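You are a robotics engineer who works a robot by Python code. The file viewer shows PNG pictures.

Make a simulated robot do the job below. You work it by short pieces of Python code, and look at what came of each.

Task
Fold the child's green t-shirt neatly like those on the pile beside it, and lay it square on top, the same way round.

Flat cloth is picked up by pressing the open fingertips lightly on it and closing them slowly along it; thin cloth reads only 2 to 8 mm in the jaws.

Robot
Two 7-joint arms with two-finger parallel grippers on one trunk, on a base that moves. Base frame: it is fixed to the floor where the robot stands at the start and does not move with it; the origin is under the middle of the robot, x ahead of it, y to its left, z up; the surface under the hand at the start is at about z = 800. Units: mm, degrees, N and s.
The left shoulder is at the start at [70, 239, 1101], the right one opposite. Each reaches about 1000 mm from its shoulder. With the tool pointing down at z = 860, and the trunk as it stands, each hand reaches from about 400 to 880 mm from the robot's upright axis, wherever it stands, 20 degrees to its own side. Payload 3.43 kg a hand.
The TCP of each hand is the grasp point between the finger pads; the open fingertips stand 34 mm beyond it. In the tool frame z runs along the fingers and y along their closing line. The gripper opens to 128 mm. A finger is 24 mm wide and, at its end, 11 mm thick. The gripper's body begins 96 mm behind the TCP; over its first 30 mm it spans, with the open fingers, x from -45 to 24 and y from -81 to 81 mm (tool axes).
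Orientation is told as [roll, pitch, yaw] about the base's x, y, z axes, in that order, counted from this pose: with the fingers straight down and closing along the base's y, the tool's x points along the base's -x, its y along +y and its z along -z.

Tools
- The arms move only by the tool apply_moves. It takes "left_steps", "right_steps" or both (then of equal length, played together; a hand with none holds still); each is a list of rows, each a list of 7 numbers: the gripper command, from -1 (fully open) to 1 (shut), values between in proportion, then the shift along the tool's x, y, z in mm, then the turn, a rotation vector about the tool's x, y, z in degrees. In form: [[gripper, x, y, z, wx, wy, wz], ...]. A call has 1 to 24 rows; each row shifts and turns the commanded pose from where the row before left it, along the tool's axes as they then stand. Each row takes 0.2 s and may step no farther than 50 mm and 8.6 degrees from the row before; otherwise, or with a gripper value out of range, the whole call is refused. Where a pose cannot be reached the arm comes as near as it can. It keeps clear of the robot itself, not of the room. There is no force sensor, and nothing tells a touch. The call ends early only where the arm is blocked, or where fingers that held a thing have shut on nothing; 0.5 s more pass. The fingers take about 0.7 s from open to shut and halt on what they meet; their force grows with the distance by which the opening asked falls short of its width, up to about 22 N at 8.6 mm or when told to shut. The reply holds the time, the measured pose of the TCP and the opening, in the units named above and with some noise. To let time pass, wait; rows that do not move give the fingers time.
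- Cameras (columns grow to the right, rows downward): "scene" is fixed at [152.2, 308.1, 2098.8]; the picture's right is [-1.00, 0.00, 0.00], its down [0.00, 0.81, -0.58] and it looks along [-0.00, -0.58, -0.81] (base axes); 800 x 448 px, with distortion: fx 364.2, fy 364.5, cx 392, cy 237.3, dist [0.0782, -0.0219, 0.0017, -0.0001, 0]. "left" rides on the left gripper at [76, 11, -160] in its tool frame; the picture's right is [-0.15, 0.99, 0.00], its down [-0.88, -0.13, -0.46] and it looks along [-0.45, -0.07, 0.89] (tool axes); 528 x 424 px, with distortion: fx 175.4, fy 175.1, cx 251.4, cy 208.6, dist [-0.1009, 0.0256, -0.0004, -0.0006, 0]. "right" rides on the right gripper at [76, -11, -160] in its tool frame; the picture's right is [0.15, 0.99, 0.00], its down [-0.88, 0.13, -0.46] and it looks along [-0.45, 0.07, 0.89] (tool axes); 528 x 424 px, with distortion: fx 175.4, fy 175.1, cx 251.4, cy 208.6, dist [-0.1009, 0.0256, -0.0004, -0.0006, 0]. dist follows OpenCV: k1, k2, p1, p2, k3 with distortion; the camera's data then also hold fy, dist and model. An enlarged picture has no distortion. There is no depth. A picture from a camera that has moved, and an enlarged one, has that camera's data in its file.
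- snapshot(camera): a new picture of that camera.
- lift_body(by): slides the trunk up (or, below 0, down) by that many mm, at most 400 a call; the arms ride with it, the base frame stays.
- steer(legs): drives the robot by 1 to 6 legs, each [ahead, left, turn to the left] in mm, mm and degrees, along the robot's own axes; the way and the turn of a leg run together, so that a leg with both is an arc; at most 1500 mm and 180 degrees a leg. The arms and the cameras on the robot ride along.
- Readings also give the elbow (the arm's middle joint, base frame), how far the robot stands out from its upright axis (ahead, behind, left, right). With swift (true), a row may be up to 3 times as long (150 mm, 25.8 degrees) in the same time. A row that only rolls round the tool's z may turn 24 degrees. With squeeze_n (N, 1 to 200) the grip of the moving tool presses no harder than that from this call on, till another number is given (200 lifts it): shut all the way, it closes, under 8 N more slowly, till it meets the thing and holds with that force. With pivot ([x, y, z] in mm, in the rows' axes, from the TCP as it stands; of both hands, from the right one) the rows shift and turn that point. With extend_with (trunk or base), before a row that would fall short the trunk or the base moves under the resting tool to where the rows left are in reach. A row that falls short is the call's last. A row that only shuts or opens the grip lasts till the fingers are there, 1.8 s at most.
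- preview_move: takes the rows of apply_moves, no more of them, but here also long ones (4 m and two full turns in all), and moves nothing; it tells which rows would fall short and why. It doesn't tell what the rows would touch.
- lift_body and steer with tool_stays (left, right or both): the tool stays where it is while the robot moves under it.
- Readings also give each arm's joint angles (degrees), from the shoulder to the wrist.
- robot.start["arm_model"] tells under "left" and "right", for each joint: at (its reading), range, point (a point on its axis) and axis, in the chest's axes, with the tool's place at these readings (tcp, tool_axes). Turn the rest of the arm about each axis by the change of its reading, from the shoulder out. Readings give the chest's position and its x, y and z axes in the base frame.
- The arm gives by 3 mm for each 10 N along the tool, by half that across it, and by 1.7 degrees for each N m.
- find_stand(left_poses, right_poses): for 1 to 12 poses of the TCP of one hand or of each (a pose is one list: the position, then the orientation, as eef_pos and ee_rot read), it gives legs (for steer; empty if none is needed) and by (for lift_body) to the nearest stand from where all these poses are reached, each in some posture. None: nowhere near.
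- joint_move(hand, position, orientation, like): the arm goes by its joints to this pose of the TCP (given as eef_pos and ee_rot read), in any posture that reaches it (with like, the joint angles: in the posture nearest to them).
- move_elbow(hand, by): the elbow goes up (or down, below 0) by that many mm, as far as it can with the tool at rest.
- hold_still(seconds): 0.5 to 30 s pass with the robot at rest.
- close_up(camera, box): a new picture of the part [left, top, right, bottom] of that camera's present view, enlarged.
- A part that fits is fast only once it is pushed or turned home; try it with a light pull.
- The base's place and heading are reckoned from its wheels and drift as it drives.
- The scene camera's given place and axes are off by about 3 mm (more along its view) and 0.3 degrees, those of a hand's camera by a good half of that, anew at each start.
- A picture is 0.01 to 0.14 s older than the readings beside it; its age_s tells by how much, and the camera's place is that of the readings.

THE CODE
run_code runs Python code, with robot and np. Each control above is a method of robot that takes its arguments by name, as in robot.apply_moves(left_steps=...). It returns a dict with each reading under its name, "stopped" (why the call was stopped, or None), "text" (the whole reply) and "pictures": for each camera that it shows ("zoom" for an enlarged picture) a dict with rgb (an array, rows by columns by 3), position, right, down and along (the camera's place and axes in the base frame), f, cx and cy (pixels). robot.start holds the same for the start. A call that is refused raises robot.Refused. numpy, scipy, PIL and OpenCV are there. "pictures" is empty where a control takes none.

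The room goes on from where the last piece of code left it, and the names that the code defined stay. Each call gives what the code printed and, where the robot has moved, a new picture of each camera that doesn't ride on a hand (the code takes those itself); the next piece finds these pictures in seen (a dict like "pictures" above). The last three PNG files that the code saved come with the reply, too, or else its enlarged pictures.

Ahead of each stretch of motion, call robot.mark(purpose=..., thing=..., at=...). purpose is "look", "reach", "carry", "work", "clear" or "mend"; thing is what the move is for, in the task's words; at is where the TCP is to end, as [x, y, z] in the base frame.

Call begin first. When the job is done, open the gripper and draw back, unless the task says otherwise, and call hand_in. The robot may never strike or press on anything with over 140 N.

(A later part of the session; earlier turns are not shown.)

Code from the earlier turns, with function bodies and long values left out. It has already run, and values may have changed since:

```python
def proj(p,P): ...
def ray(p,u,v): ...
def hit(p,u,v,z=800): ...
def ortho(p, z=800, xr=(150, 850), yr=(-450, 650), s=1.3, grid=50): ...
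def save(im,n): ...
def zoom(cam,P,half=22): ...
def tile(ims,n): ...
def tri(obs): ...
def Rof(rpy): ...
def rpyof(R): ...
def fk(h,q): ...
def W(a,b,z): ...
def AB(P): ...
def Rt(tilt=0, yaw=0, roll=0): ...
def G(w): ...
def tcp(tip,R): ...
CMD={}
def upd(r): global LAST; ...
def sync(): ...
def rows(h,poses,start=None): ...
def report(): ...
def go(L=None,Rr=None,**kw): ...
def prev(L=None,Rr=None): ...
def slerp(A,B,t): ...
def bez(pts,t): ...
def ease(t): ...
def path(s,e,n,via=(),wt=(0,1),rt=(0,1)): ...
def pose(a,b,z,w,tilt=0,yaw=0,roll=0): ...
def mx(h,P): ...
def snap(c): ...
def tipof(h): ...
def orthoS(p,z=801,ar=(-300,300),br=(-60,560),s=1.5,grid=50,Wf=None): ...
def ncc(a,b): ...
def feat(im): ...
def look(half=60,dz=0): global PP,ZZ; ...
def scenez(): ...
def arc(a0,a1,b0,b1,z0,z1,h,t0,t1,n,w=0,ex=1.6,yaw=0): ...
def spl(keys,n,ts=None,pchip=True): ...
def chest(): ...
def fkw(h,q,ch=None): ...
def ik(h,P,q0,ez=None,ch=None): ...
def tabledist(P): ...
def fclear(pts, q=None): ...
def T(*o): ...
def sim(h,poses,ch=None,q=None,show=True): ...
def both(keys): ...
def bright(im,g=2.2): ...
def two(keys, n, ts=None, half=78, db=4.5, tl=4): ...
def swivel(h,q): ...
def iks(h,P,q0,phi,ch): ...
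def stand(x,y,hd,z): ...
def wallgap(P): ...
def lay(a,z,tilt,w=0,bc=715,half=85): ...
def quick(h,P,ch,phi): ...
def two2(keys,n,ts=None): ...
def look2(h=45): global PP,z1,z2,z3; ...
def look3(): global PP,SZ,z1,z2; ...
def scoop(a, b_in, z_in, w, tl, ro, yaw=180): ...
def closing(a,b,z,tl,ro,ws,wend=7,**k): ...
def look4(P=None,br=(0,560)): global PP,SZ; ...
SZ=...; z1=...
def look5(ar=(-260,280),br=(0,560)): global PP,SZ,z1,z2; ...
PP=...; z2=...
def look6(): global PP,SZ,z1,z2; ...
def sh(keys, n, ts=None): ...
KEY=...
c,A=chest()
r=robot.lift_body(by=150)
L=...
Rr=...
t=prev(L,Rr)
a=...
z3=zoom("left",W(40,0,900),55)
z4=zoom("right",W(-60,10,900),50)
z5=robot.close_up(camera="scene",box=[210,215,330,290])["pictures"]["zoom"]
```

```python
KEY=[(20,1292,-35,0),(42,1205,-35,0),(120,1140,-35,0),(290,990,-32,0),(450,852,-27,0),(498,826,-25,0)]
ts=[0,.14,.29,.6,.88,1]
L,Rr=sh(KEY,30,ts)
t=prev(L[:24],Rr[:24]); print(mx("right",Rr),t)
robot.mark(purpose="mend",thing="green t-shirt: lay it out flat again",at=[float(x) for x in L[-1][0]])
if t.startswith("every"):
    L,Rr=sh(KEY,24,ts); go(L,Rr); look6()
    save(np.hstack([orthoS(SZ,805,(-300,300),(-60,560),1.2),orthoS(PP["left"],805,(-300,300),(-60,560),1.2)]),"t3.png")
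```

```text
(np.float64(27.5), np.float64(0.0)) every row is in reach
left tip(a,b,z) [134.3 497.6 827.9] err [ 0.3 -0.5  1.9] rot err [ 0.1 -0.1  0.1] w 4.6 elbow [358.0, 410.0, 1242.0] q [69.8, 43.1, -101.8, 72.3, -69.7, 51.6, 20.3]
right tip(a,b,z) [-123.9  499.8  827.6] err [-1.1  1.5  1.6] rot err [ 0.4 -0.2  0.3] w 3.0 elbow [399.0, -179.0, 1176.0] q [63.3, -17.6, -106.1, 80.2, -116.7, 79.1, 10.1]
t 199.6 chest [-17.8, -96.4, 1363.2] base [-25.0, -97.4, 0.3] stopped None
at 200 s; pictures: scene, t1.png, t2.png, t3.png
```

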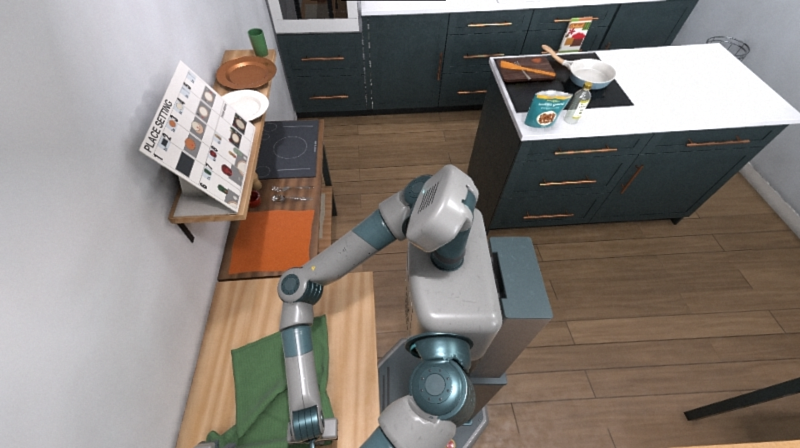

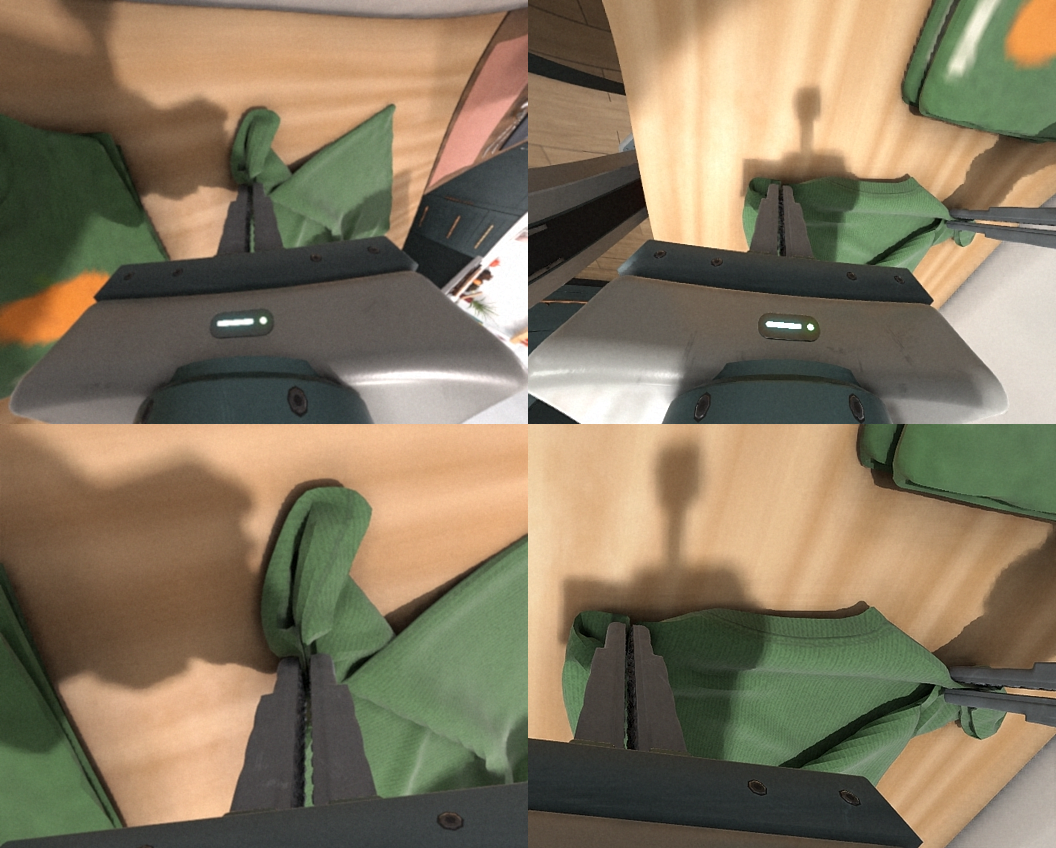

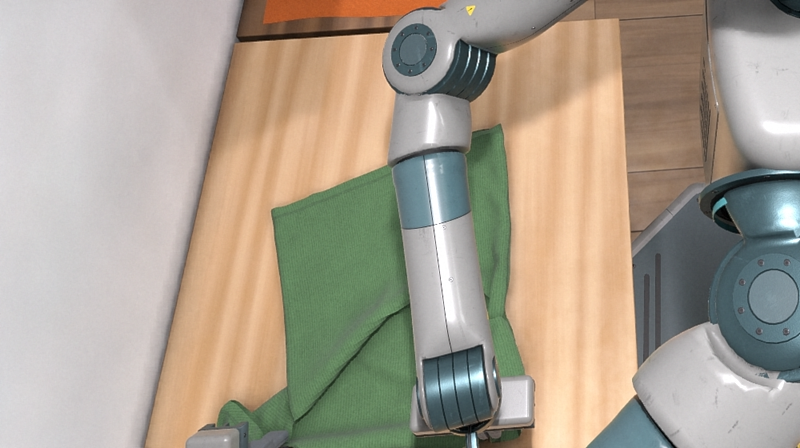

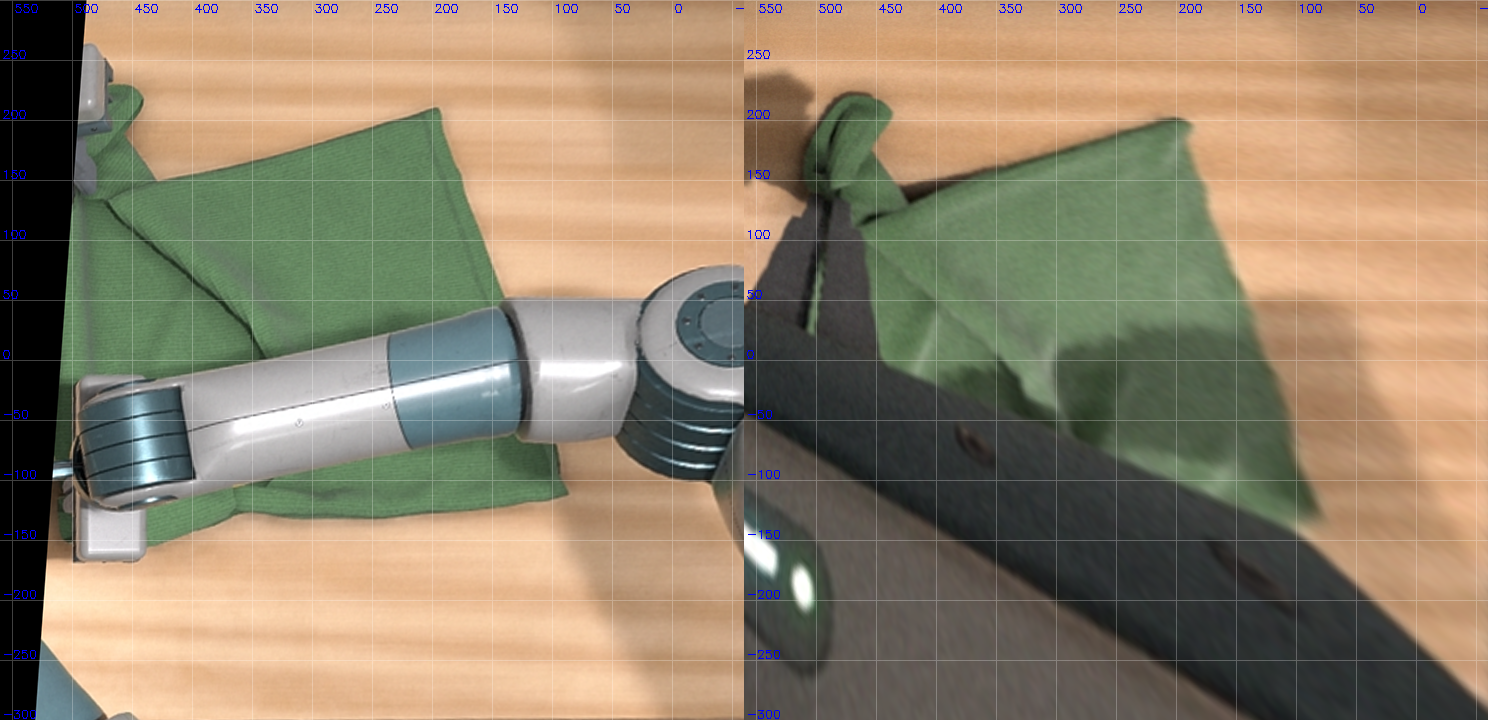

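```python
ts=[0,.15,.3,.55,1]
L=spl([(134,498,826,0,-3,180,-25),(134,498,818,0,-3,180,-25),(134,500,820,36,-3,180,-25),(138,505,920,40,-3,180,-18),(150,450,1075,40,0,180,0)],17,ts)
Rr=spl([(-123,498,826,0,2,270,0),(-123,498,810,0,2,270,0),(-123,498,812,30,2,270,0),(-110,470,915,32,2,270,0),(20,170,1075,34,0,270,0)],17,ts)
t=prev(L,Rr); print(mx("right",Rr),t)
robot.mark(purpose="mend",thing="green t-shirt: let go and go to the far side",at=[float(x) for x in L[-1][0]-[0,0,160]])
if t.startswith("every"):
    go(L,Rr,swift=True)
    PH={c:snap(c) for c in ("left","right")}
    r=robot.lift_body(by=-160); upd(r); sync(); report()
    PP={c:snap(c) for c in ("left","right")}
    save(tile([PH["left"]["rgb"],PH["right"]["rgb"],PP["left"]["rgb"],PP["right"]["rgb"]],2),"t1.png")
    SZ=scenez(); save(SZ["rgb"],"t2.png"); save(np.hstack([orthoS(SZ,805,(-300,300),(0,600),1.25),orthoS(PH["left"],805,(-300,300),(0,600),1.25)]),"t3.png")
```

```text
(np.float64(66.4), np.float64(0.4)) every row is in reach
left tip(a,b,z) [ 150.2  448.4 1076.8] err [ 0.3 -1.7  1.8] rot err [ 0.2 -0.1 -0.1] w 40.3 elbow [410.0, 361.0, 1423.0] q [100.9, 35.0, -109.7, 90.6, -81.4, 76.7, 56.9]
right tip(a,b,z) [  20.2  170.1 1075.8] err [ 0.3 -0.1  0.8] rot err [0.4 0.1 0.3] w 33.1 elbow [445.0, -498.0, 1338.0] q [86.0, 26.1, -87.2, 108.2, -93.2, 91.7, -12.3]
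t 208.5 chest [-17.1, -98.6, 1363.3] base [-25.0, -97.5, 0.3] stopped None
left tip(a,b,z) [150.5 448.8 917.4] err [0. 0. 0.] rot err [0. 0. 0.] w 40.3 elbow [410.0, 361.0, 1262.0] q [100.9, 35.0, -109.5, 90.4, -81.4, 76.8, 56.7]
right tip(a,b,z) [ 19.7 169.9 915.8] err [0. 0. 0.] rot err [0. 0. 0.] w 33.1 elbow [445.0, -497.0, 1179.0] q [86.2, 26.0, -87.4, 108.1, -93.2, 91.8, -12.2]
t 211.1 chest [-17.9, -98.9, 1203.2] base [-25.0, -97.4, 0.3] stopped None
at 211 s; pictures: scene, t1.png, t2.png, t3.png
```

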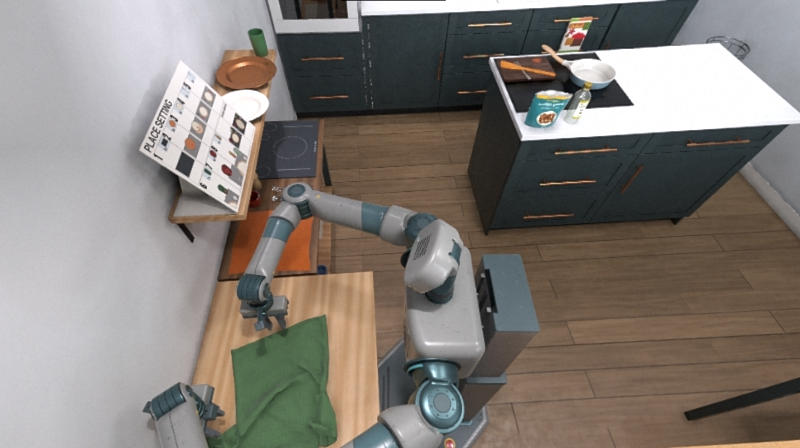

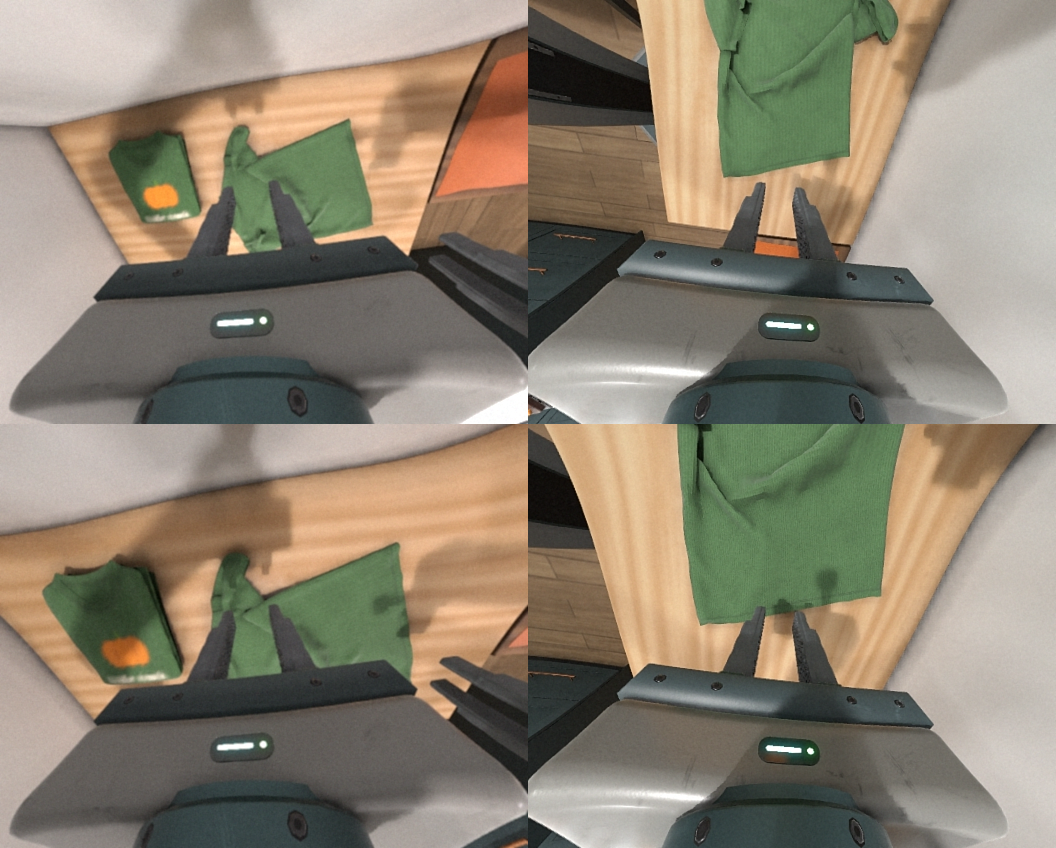

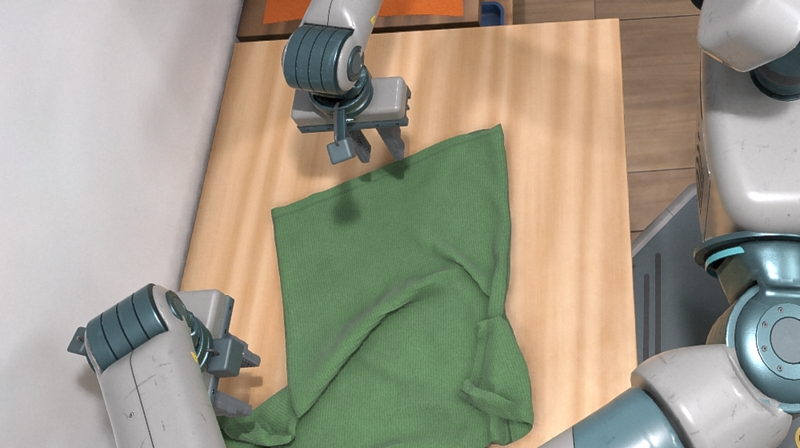

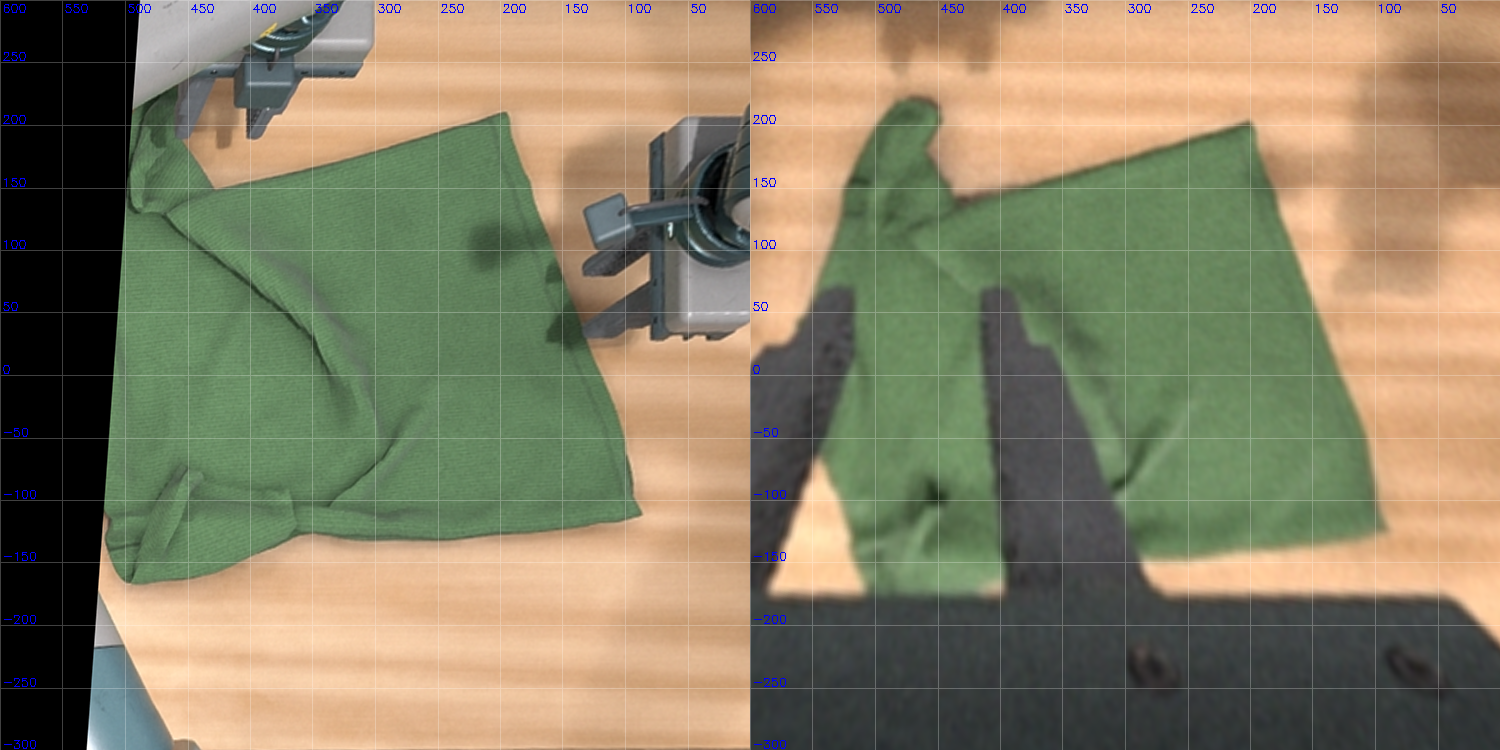

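```python
eL=pose(112,516,850,10,0,180,0); eR=pose(171.5,203.5,835,34,0,287,0)
L=path(CMD["left"],eL,8,via=[eL[0]+[0,0,40]]); Rr=path(CMD["right"],eR,8,via=[eR[0]+[-20,0,50]])
t=prev(L,Rr); print(mx("right",Rr),t); sim("right",Rr[-1:])
robot.mark(purpose="mend",thing="green t-shirt: far shoulder and far hem corner",at=[float(x) for x in eR[0]])
if t.startswith("every"):
    go(L,Rr)
    PP={c:snap(c) for c in ("left","right")}
    z1=zoom("left",W(155,490,810),70); z2=zoom("right",W(172,205,802),50)
    save(tile([PP["left"]["rgb"],PP["right"]["rgb"],z1["rgb"],z2["rgb"]],2),"t1.png")
    save(np.hstack([orthoS(z1,805,(60,260),(400,580),3.5,20),orthoS(z2,802,(60,260),(140,280),3.5,20)]),"t2.png")
```

```text
(np.float64(29.5), np.float64(2.7)) every row is in reach
   r [ 82.  11. -91.  68. -97.  85. -54.] err 0.0 margin 30.0 j 6 elbow [ 470. -387. 1141.] wrist [ 679. -123. 1105.]
left tip(a,b,z) [111.5 516.6 849.6] err [-0.6  0.5 -0.4] rot err [ 0.  -0.1 -0.1] w 10.3 elbow [372.0, 419.0, 1227.0] q [96.3, 44.5, -112.2, 98.6, -88.4, 71.7, 56.8]
right tip(a,b,z) [172.  203.9 835. ] err [0.5 0.2 0. ] rot err [ 0.3  0.  -0. ] w 33.1 elbow [468.0, -392.0, 1140.0] q [81.5, 11.5, -90.1, 69.0, -97.3, 84.9, -53.1]
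t 213.3 chest [-17.7, -98.2, 1203.1] base [-25.0, -97.5, 0.3] stopped None
at 213 s; pictures: scene, t1.png, t2.png
```

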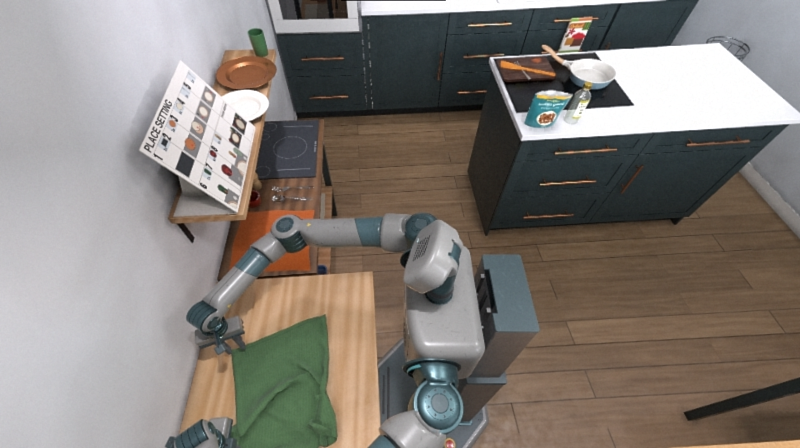

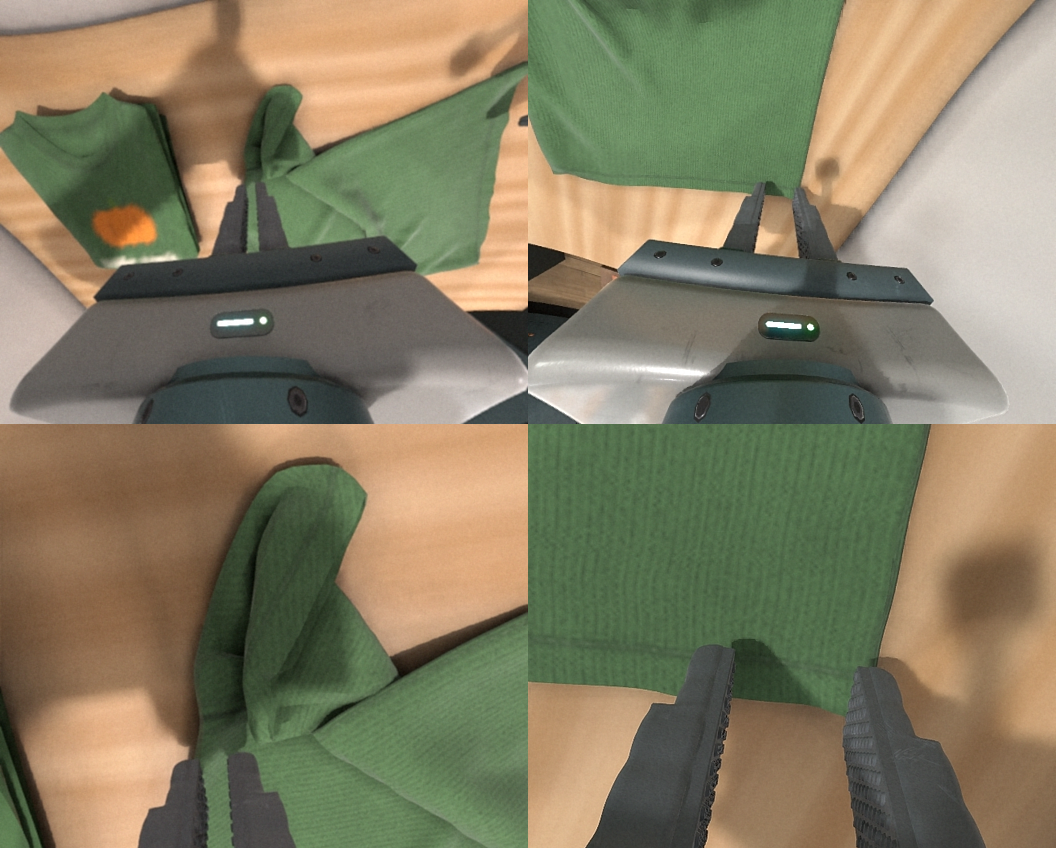

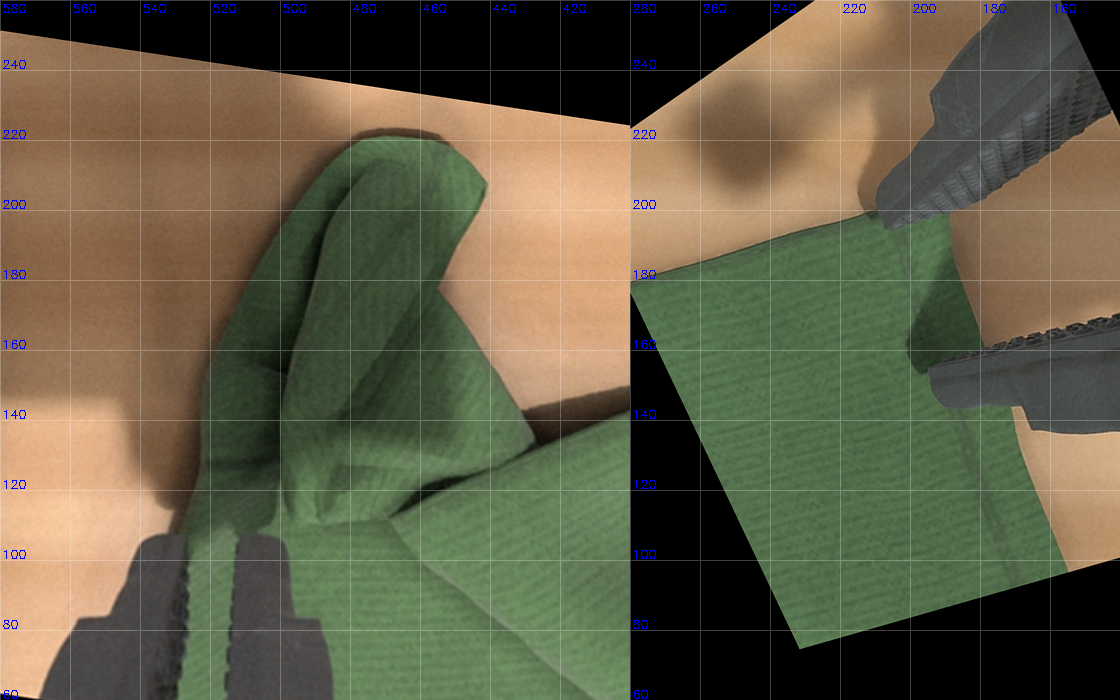

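```python
PP={c:snap(c) for c in ("left","right")}
SZ=scenez()
save(tile([PP["left"]["rgb"],PP["right"]["rgb"]],2),"t1.png")
save(SZ["rgb"],"t2.png"); save(orthoS(SZ,804,(-300,300),(0,580),1.6),"t3.png")
report()
```

```text
left tip(a,b,z) [111.5 516.6 849.6] err [-0.6  0.5 -0.4] rot err [ 0.  -0.1 -0.1] w 10.3 elbow [372.0, 419.0, 1227.0] q [96.3, 44.5, -112.2, 98.6, -88.4, 71.7, 56.8]
right tip(a,b,z) [172.  203.9 835. ] err [0.5 0.2 0. ] rot err [ 0.3  0.  -0. ] w 33.1 elbow [468.0, -392.0, 1140.0] q [81.5, 11.5, -90.1, 69.0, -97.3, 84.9, -53.1]
t 213.3 chest [-17.7, -98.2, 1203.1] base [-25.0, -97.5, 0.3] stopped None
at 213 s; pictures: t1.png, t2.png, t3.png
```

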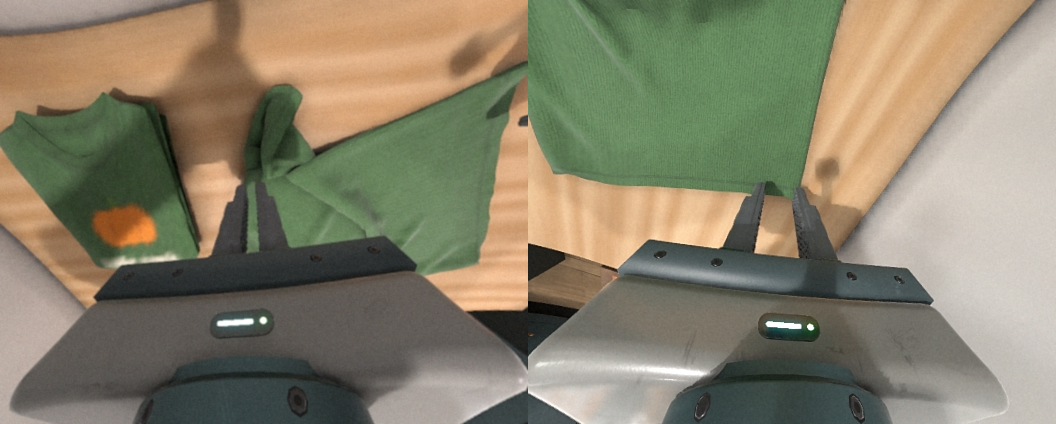

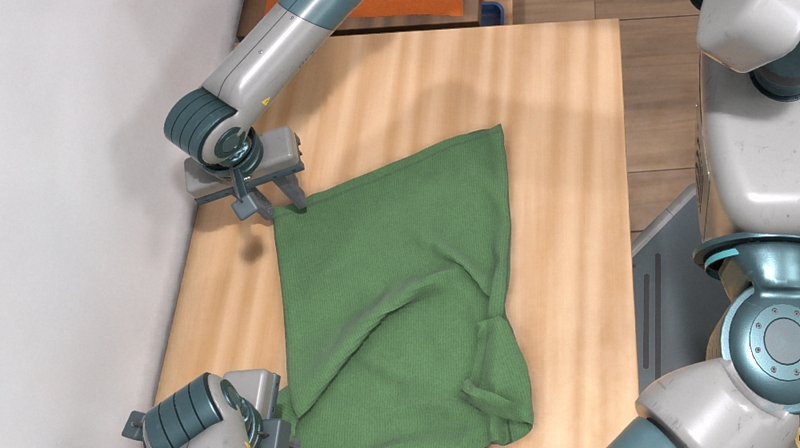

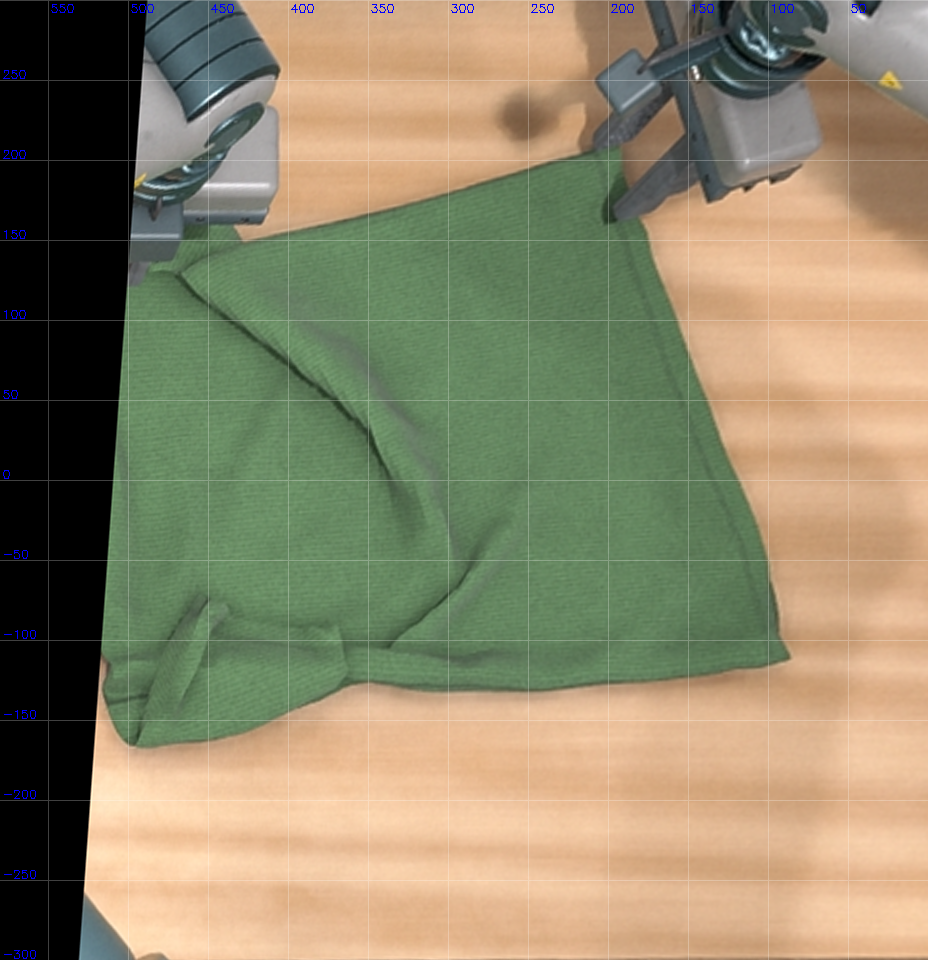

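```python
z1=zoom("left",W(150,480,805),70); z2=zoom("right",W(172,200,802),60)
save(z1["rgb"],"t1.png")
save(orthoS(z1,805,(50,260),(380,600),4,grid=25),"t2.png")
save(orthoS(z2,802,(100,240),(140,280),4,grid=25),"t3.png")
```

```text
at 213 s; pictures: t1.png, t2.png, t3.png
```

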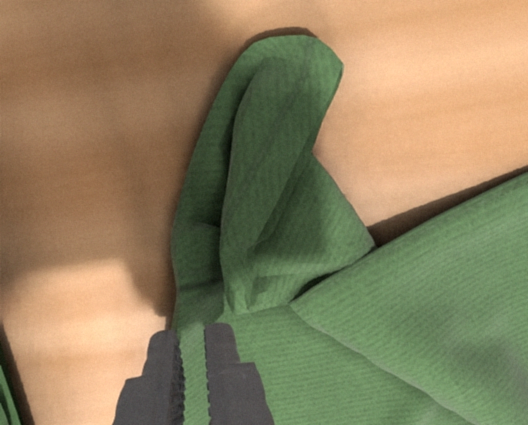

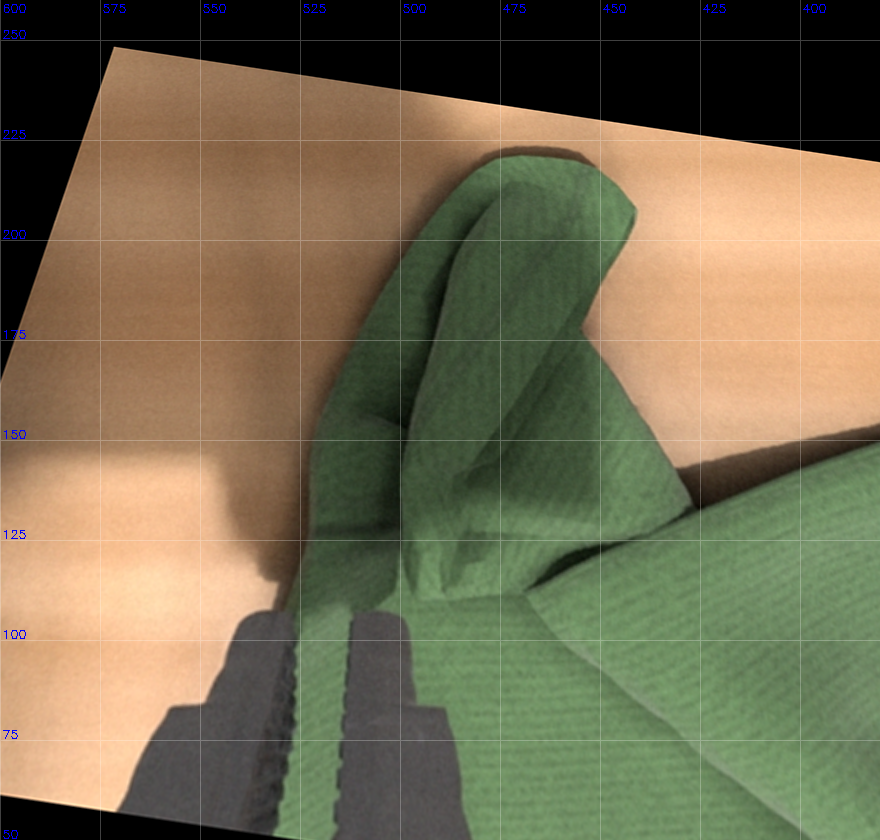

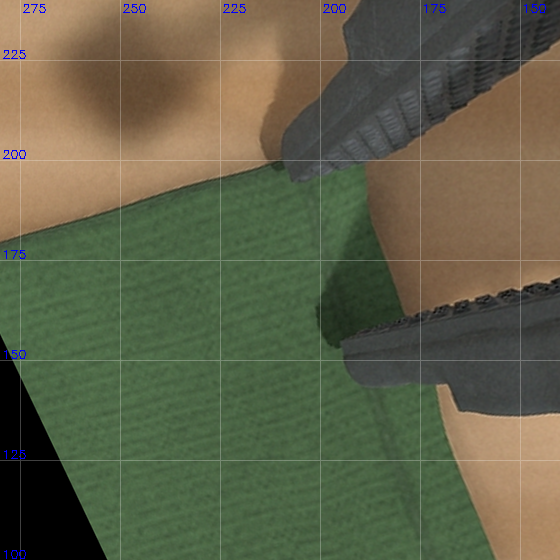

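```python
robot.mark(purpose="mend",thing="green t-shirt (far hem corner, to pull out a pleat)",at=[float(x) for x in pose(171,199,799.4,34,0,287,0)[0]])
L=spl([(112,516,850,10,0,180,0),(99,514,820,10,0,180,0),(95,513,800,10,0,180,0)],5,[0,0.45,1])
Rr=spl([(171.5,203.5,835,34,0,287,0),(171,200,812,34,0,287,0),(171,199,799.4,34,0,287,0)],5,[0,0.45,1])
print(prev(L,Rr)[:300])
r=go(L,Rr)
```

```text
every row is in reach
left tip(a,b,z) [ 94.4 513.4 802.6] err [-0.8  0.3  2.6] rot err [ 0.  -0.2 -0.1] w 10.3 elbow [374.0, 418.0, 1206.0] q [92.8, 44.2, -114.6, 100.1, -92.5, 67.2, 59.9]
right tip(a,b,z) [171.2 200.  802.2] err [0.1 0.9 2.8] rot err [ 0.3 -0.1 -0. ] w 33.1 elbow [464.9, -391.0, 1122.0] q [79.0, 11.3, -91.2, 67.6, -98.8, 82.4, -54.1]
t 214.8 chest [-19.1, -98.4, 1202.9] base [-25.0, -97.4, 0.3] stopped None
at 215 s; pictures: scene
```

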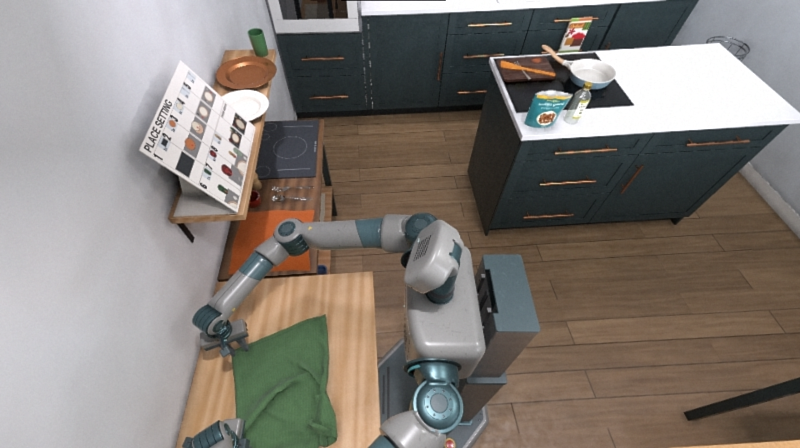

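```python
Rr=[pose(171,199,799.4,w,0,287,0) for w in (29,24,19,14,9,4,0,0)]+[pose(171,196,806,0,0,287,0),pose(171,190,814,0,0,286,0)]
r=go(None,Rr)
z2=zoom("right",tipof("right"),50); SZ=scenez()
save(z2["rgb"],"t1.png"); save(SZ["rgb"],"t2.png")
```

```text
left tip(a,b,z) [ 94.4 513.3 802.5] err [-0.7  0.2  2.5] rot err [ 0.1 -0.1 -0.1] w 10.3 elbow [374.0, 418.0, 1206.0] q [92.9, 44.2, -114.6, 100.2, -92.4, 67.3, 60.0]
right tip(a,b,z) [170.8 190.4 813.9] err [-0.2  0.4 -0.1] rot err [-0.1 -0.   0.2] w 2.3 elbow [466.0, -399.0, 1129.0] q [80.0, 12.5, -90.9, 68.9, -98.3, 83.6, -53.1]
t 223.6 chest [-18.5, -98.4, 1202.7] base [-25.0, -97.4, 0.3] stopped None
at 224 s; pictures: scene, t1.png, t2.png
```

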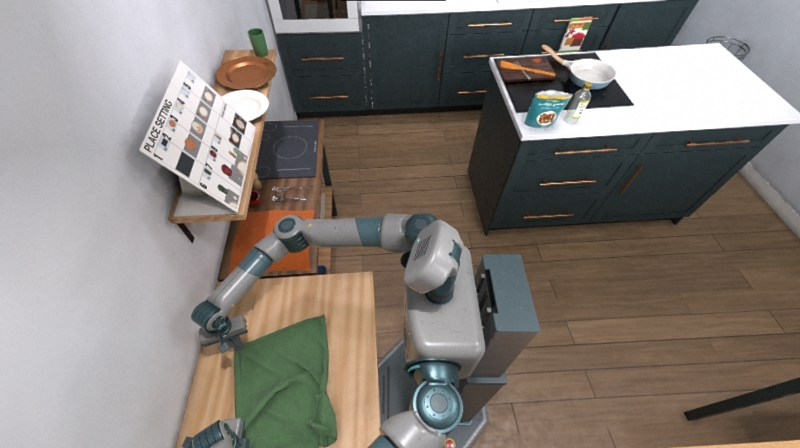

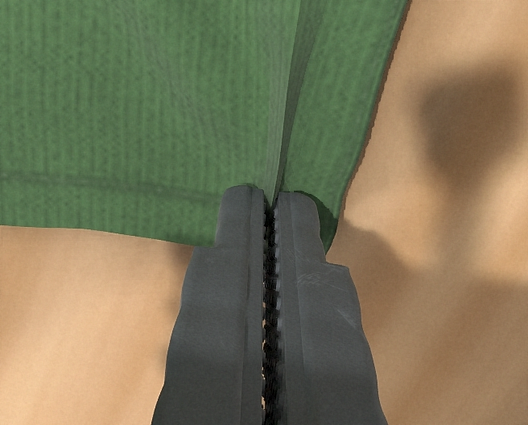

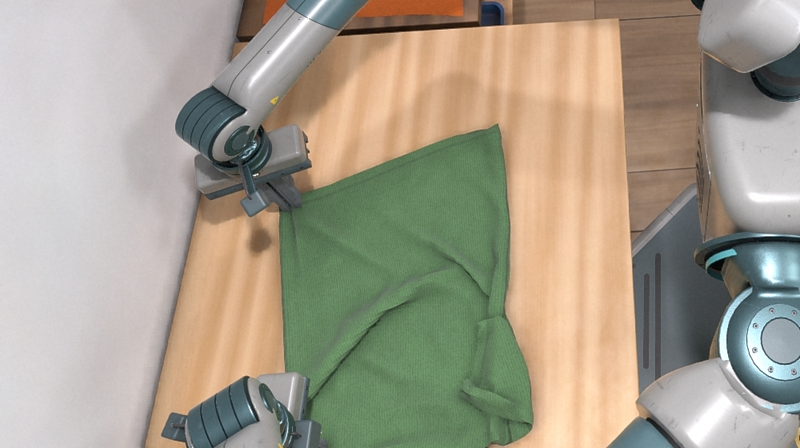

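```python
robot.mark(purpose="mend",thing="green t-shirt (pull the pleat out)",at=[float(x) for x in pose(168,82,812,0,0,272,0)[0]])
Rr=spl([(171,190,814,0,0,286,0),(174,140,818,0,0,280,0),(168,82,812,0,0,272,0)],8,[0,0.45,1])
print(prev(None,Rr)[:300]); sim("right",Rr[-1:])
r=go(None,Rr)
PP={c:snap(c) for c in ("left","right")}
SZ=scenez()
save(tile([PP["left"]["rgb"],PP["right"]["rgb"]],2),"t1.png")
save(SZ["rgb"],"t2.png"); save(orthoS(SZ,804,(-300,300),(0,580),1.6),"t3.png")
```

```text
every row is in reach
   r [ 79.  24. -90.  74. -98.  83. -46.] err 0.0 margin 32.0 j 6 elbow [ 446. -480. 1128.] wrist [ 684. -245. 1082.]
left tip(a,b,z) [ 94.5 512.2 802.5] err [-0.6 -0.9  2.5] rot err [ 0.1 -0.2 -0.1] w 9.1 elbow [374.0, 417.0, 1206.0] q [92.9, 44.2, -114.6, 100.2, -92.5, 67.2, 60.1]
right tip(a,b,z) [168.3  82.3 811.7] err [ 0.2  0.1 -0.3] rot err [ 0.4 -0.1  0.1] w 2.3 elbow [444.0, -485.0, 1129.0] q [79.4, 24.3, -89.9, 74.7, -98.2, 82.9, -45.2]
t 226.1 chest [-18.5, -99.1, 1202.7] base [-25.0, -97.5, 0.2] stopped None
at 226 s; pictures: scene, t1.png, t2.png, t3.png
```

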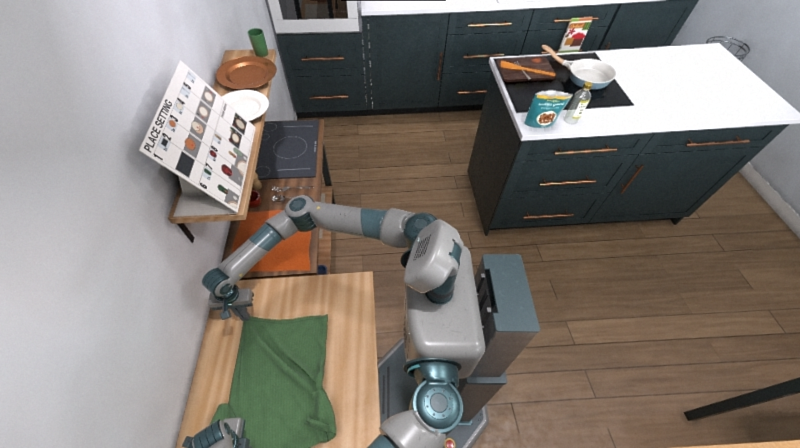

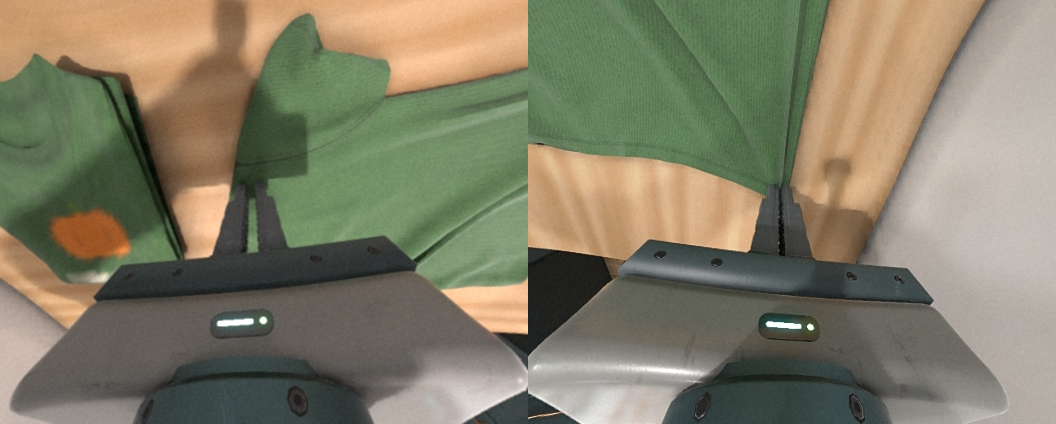

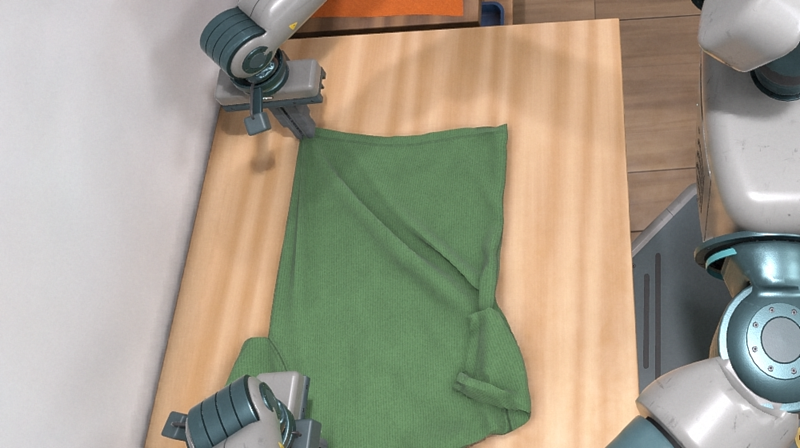

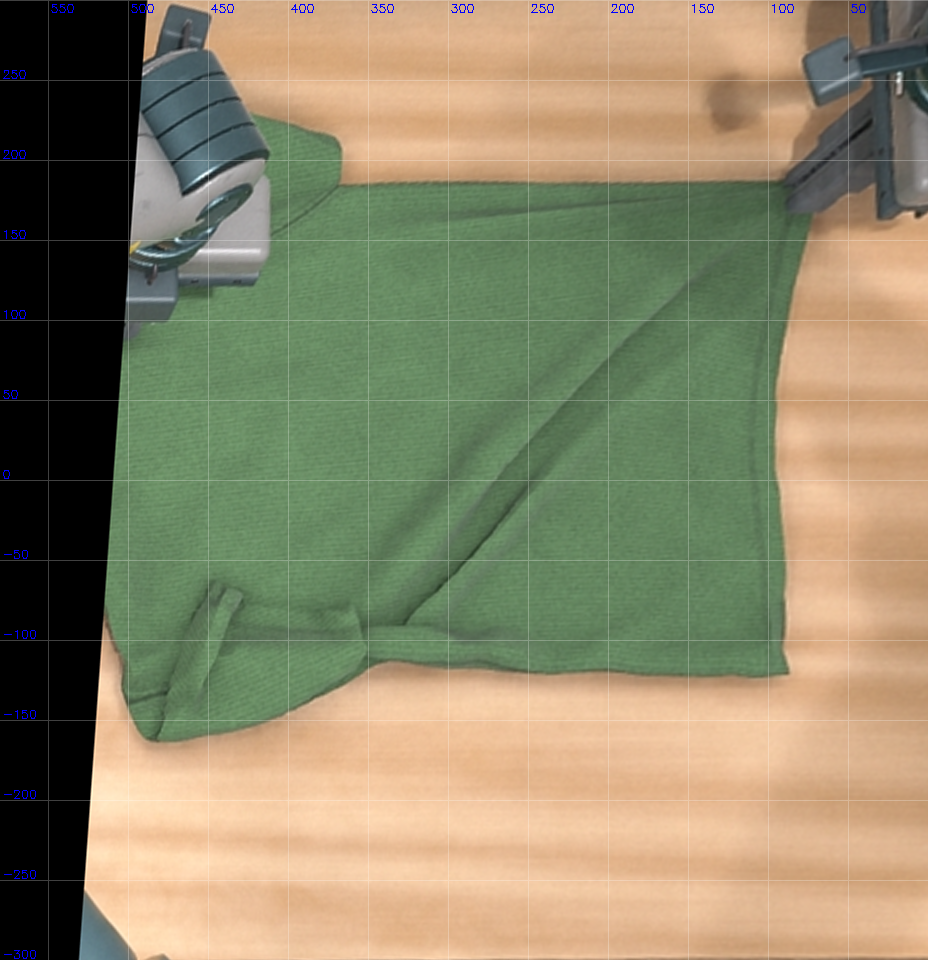

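```python
z1=zoom("left",W(190,440,805),100)
z2=zoom("right",W(-110,250,805),110)
z3=zoom("right",W(190,400,805),60)
save(tile([z1["rgb"],z2["rgb"],z3["rgb"],zoom("right",W(-110,450,805),50)["rgb"]],2),"t1.png")
save(orthoS(z1,803,(90,300),(320,580),3.5,grid=25),"t2.png")
SN=robot.close_up(camera="scene",box=[255,305,365,448])["pictures"]["zoom"]
save(SN["rgb"],"t3.png")
```

```text
at 226 s; pictures: t1.png, t2.png, t3.png
```

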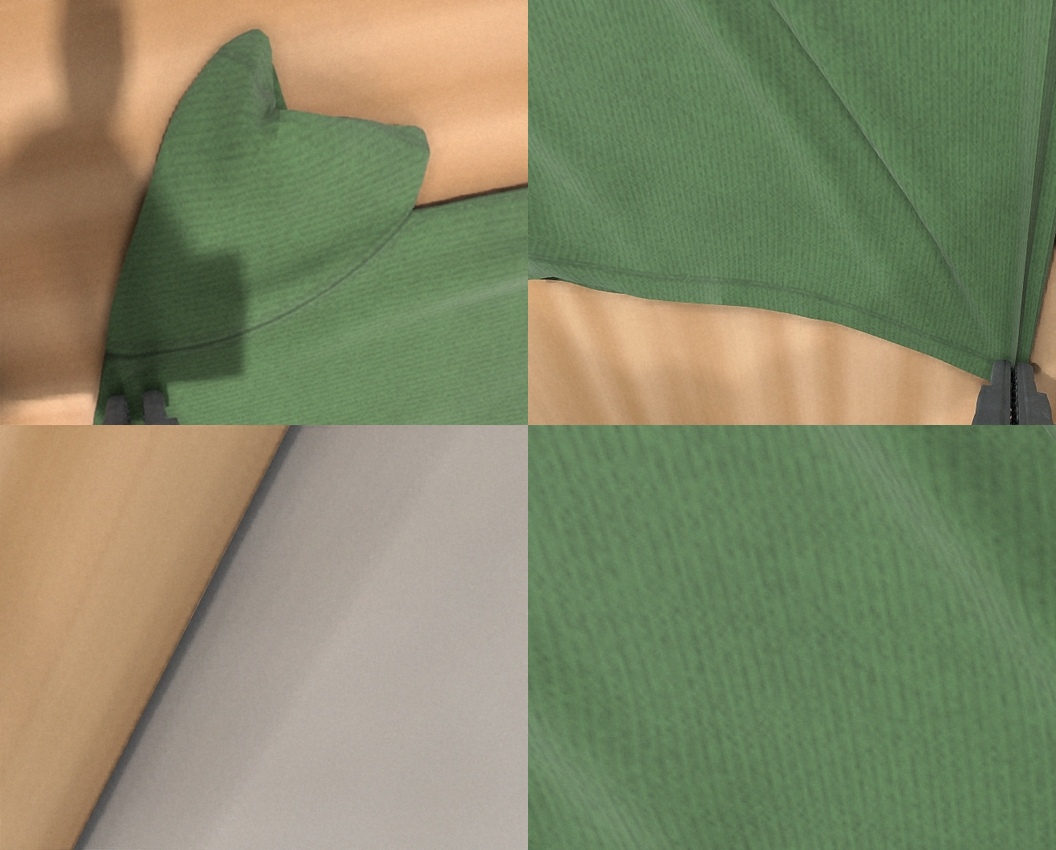

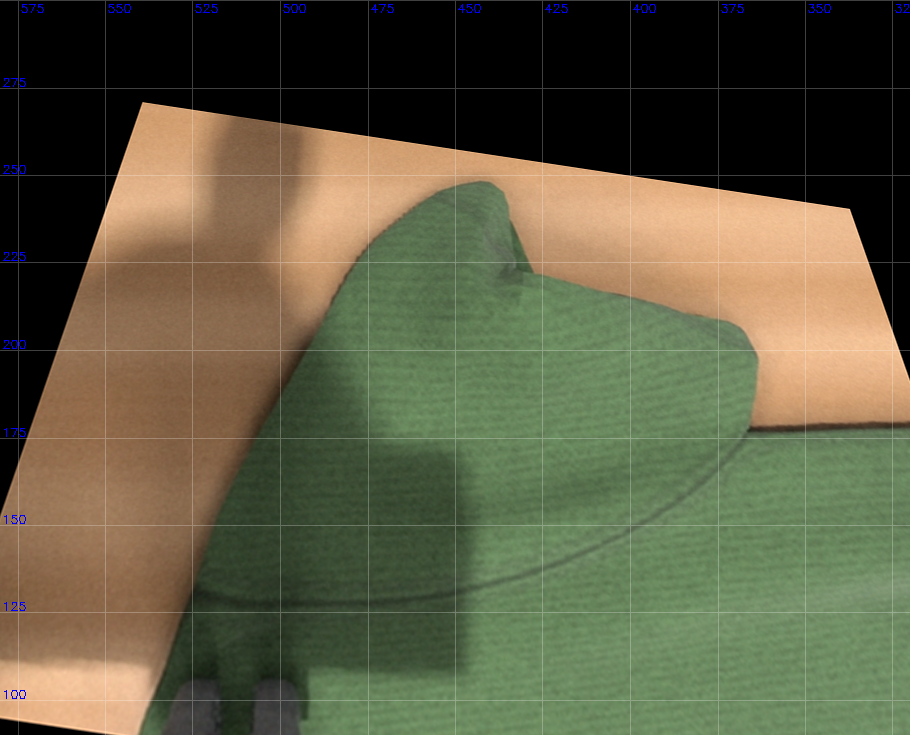

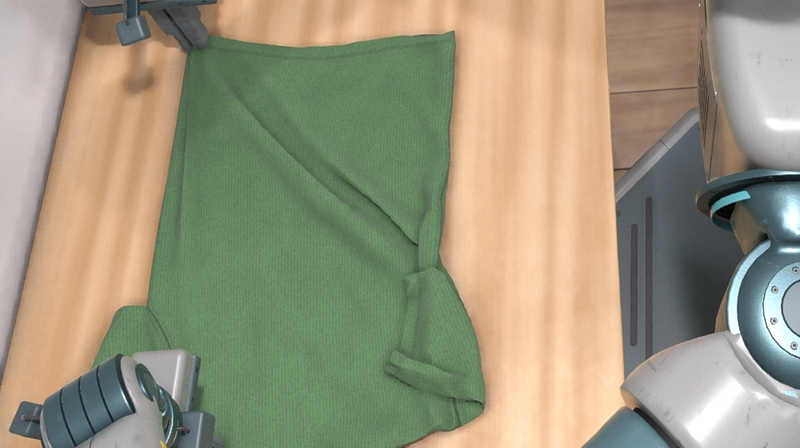

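```python
robot.mark(purpose="mend",thing="green t-shirt (near hem corner, to pull the near side flat)",at=[float(x) for x in pose(-110,116,835,32,0,180,0)[0]])
Rr=[pose(166,80,805,0,0,271,0),pose(162,80,801.3,0,0,270,0),pose(160,80,801.3,14,0,270,0),pose(158,80,801.3,26,0,270,0),pose(158,80,802,36,0,270,0)]
Rr+=spl([(158,80,802,36,0,270,0),(150,82,835,36,0,262,0),(20,98,865,34,0,222,0),(-95,114,848,32,0,186,0),(-110,116,835,32,0,180,0)],15,[0,0.16,0.52,0.87,1])
print(prev(None,Rr)[:300],mx("right",Rr)); sim("right",Rr[5::4]+Rr[-1:])
```

```text
every row is in reach (np.float64(30.6), np.float64(8.4))
   r [ 79.  25. -90.  77. -98.  84. -39.] err 0.0 margin 31.0 j 6 elbow [ 442. -491. 1130.] wrist [ 672. -247. 1088.]
   r [ 81.  30. -88.  92. -98.  88.  -7.] err 0.0 margin 27.0 j 6 elbow [ 430. -525. 1144.] wrist [ 615. -243. 1125.]
   r [  79.   36.  -87.  115. -100.   91.   42.] err 0.0 margin 24.0 j 6 elbow [ 408. -561. 1134.] wrist [ 505. -237. 1134.]
   r [  74.   37.  -86.  129. -104.   94.   81.] err 0.0 margin 15.0 j 4 elbow [ 396. -568. 1105.] wrist [ 420. -231. 1118.]
   r [  72.   37.  -86.  131. -106.   94.   89.] err 0.0 margin 13.0 j 4 elbow [ 393. -568. 1092.] wrist [ 404. -230. 1105.]
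at 226 s; pictures: scene
```

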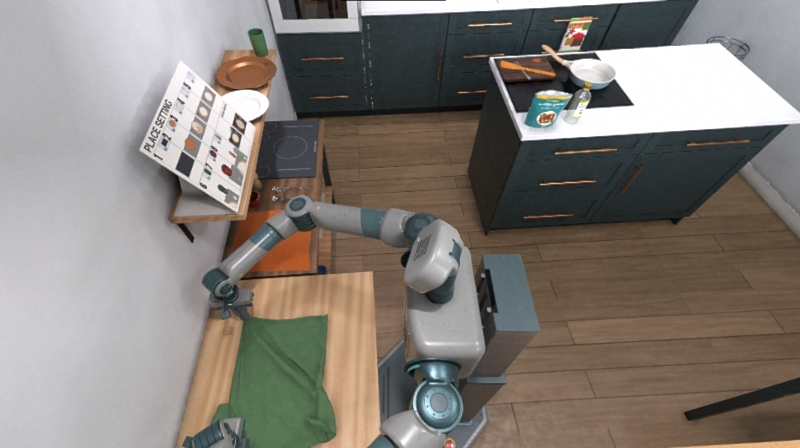

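```python
r=go(None,Rr)
PP={c:snap(c) for c in ("left","right")}
SZ=scenez(); z2=zoom("right",W(-100,110,802),70)
save(tile([PP["left"]["rgb"],PP["right"]["rgb"]],2),"t1.png")
save(orthoS(z2,802,(-170,-20),(40,200),4,grid=25),"t2.png"); save(orthoS(SZ,804,(-300,300),(0,580),1.6),"t3.png")
```

```text
left tip(a,b,z) [ 94.7 512.3 802.5] err [-0.2 -0.9  2.5] rot err [ 0.2  0.1 -0. ] w 9.1 elbow [375.0, 416.0, 1205.0] q [92.8, 43.9, -114.5, 99.6, -92.0, 67.5, 59.6]
right tip(a,b,z) [-109.7  116.2  833.8] err [ 0.1  0.2 -1.2] rot err [ 0.1 -0.2  0. ] w 33.4 elbow [395.0, -568.0, 1099.0] q [73.2, 36.7, -88.3, 131.7, -106.0, 92.6, 90.5]
t 230.7 chest [-19.4, -99.3, 1202.6] base [-25.0, -97.4, 0.3] stopped None
at 231 s; pictures: scene, t1.png, t2.png, t3.png
```

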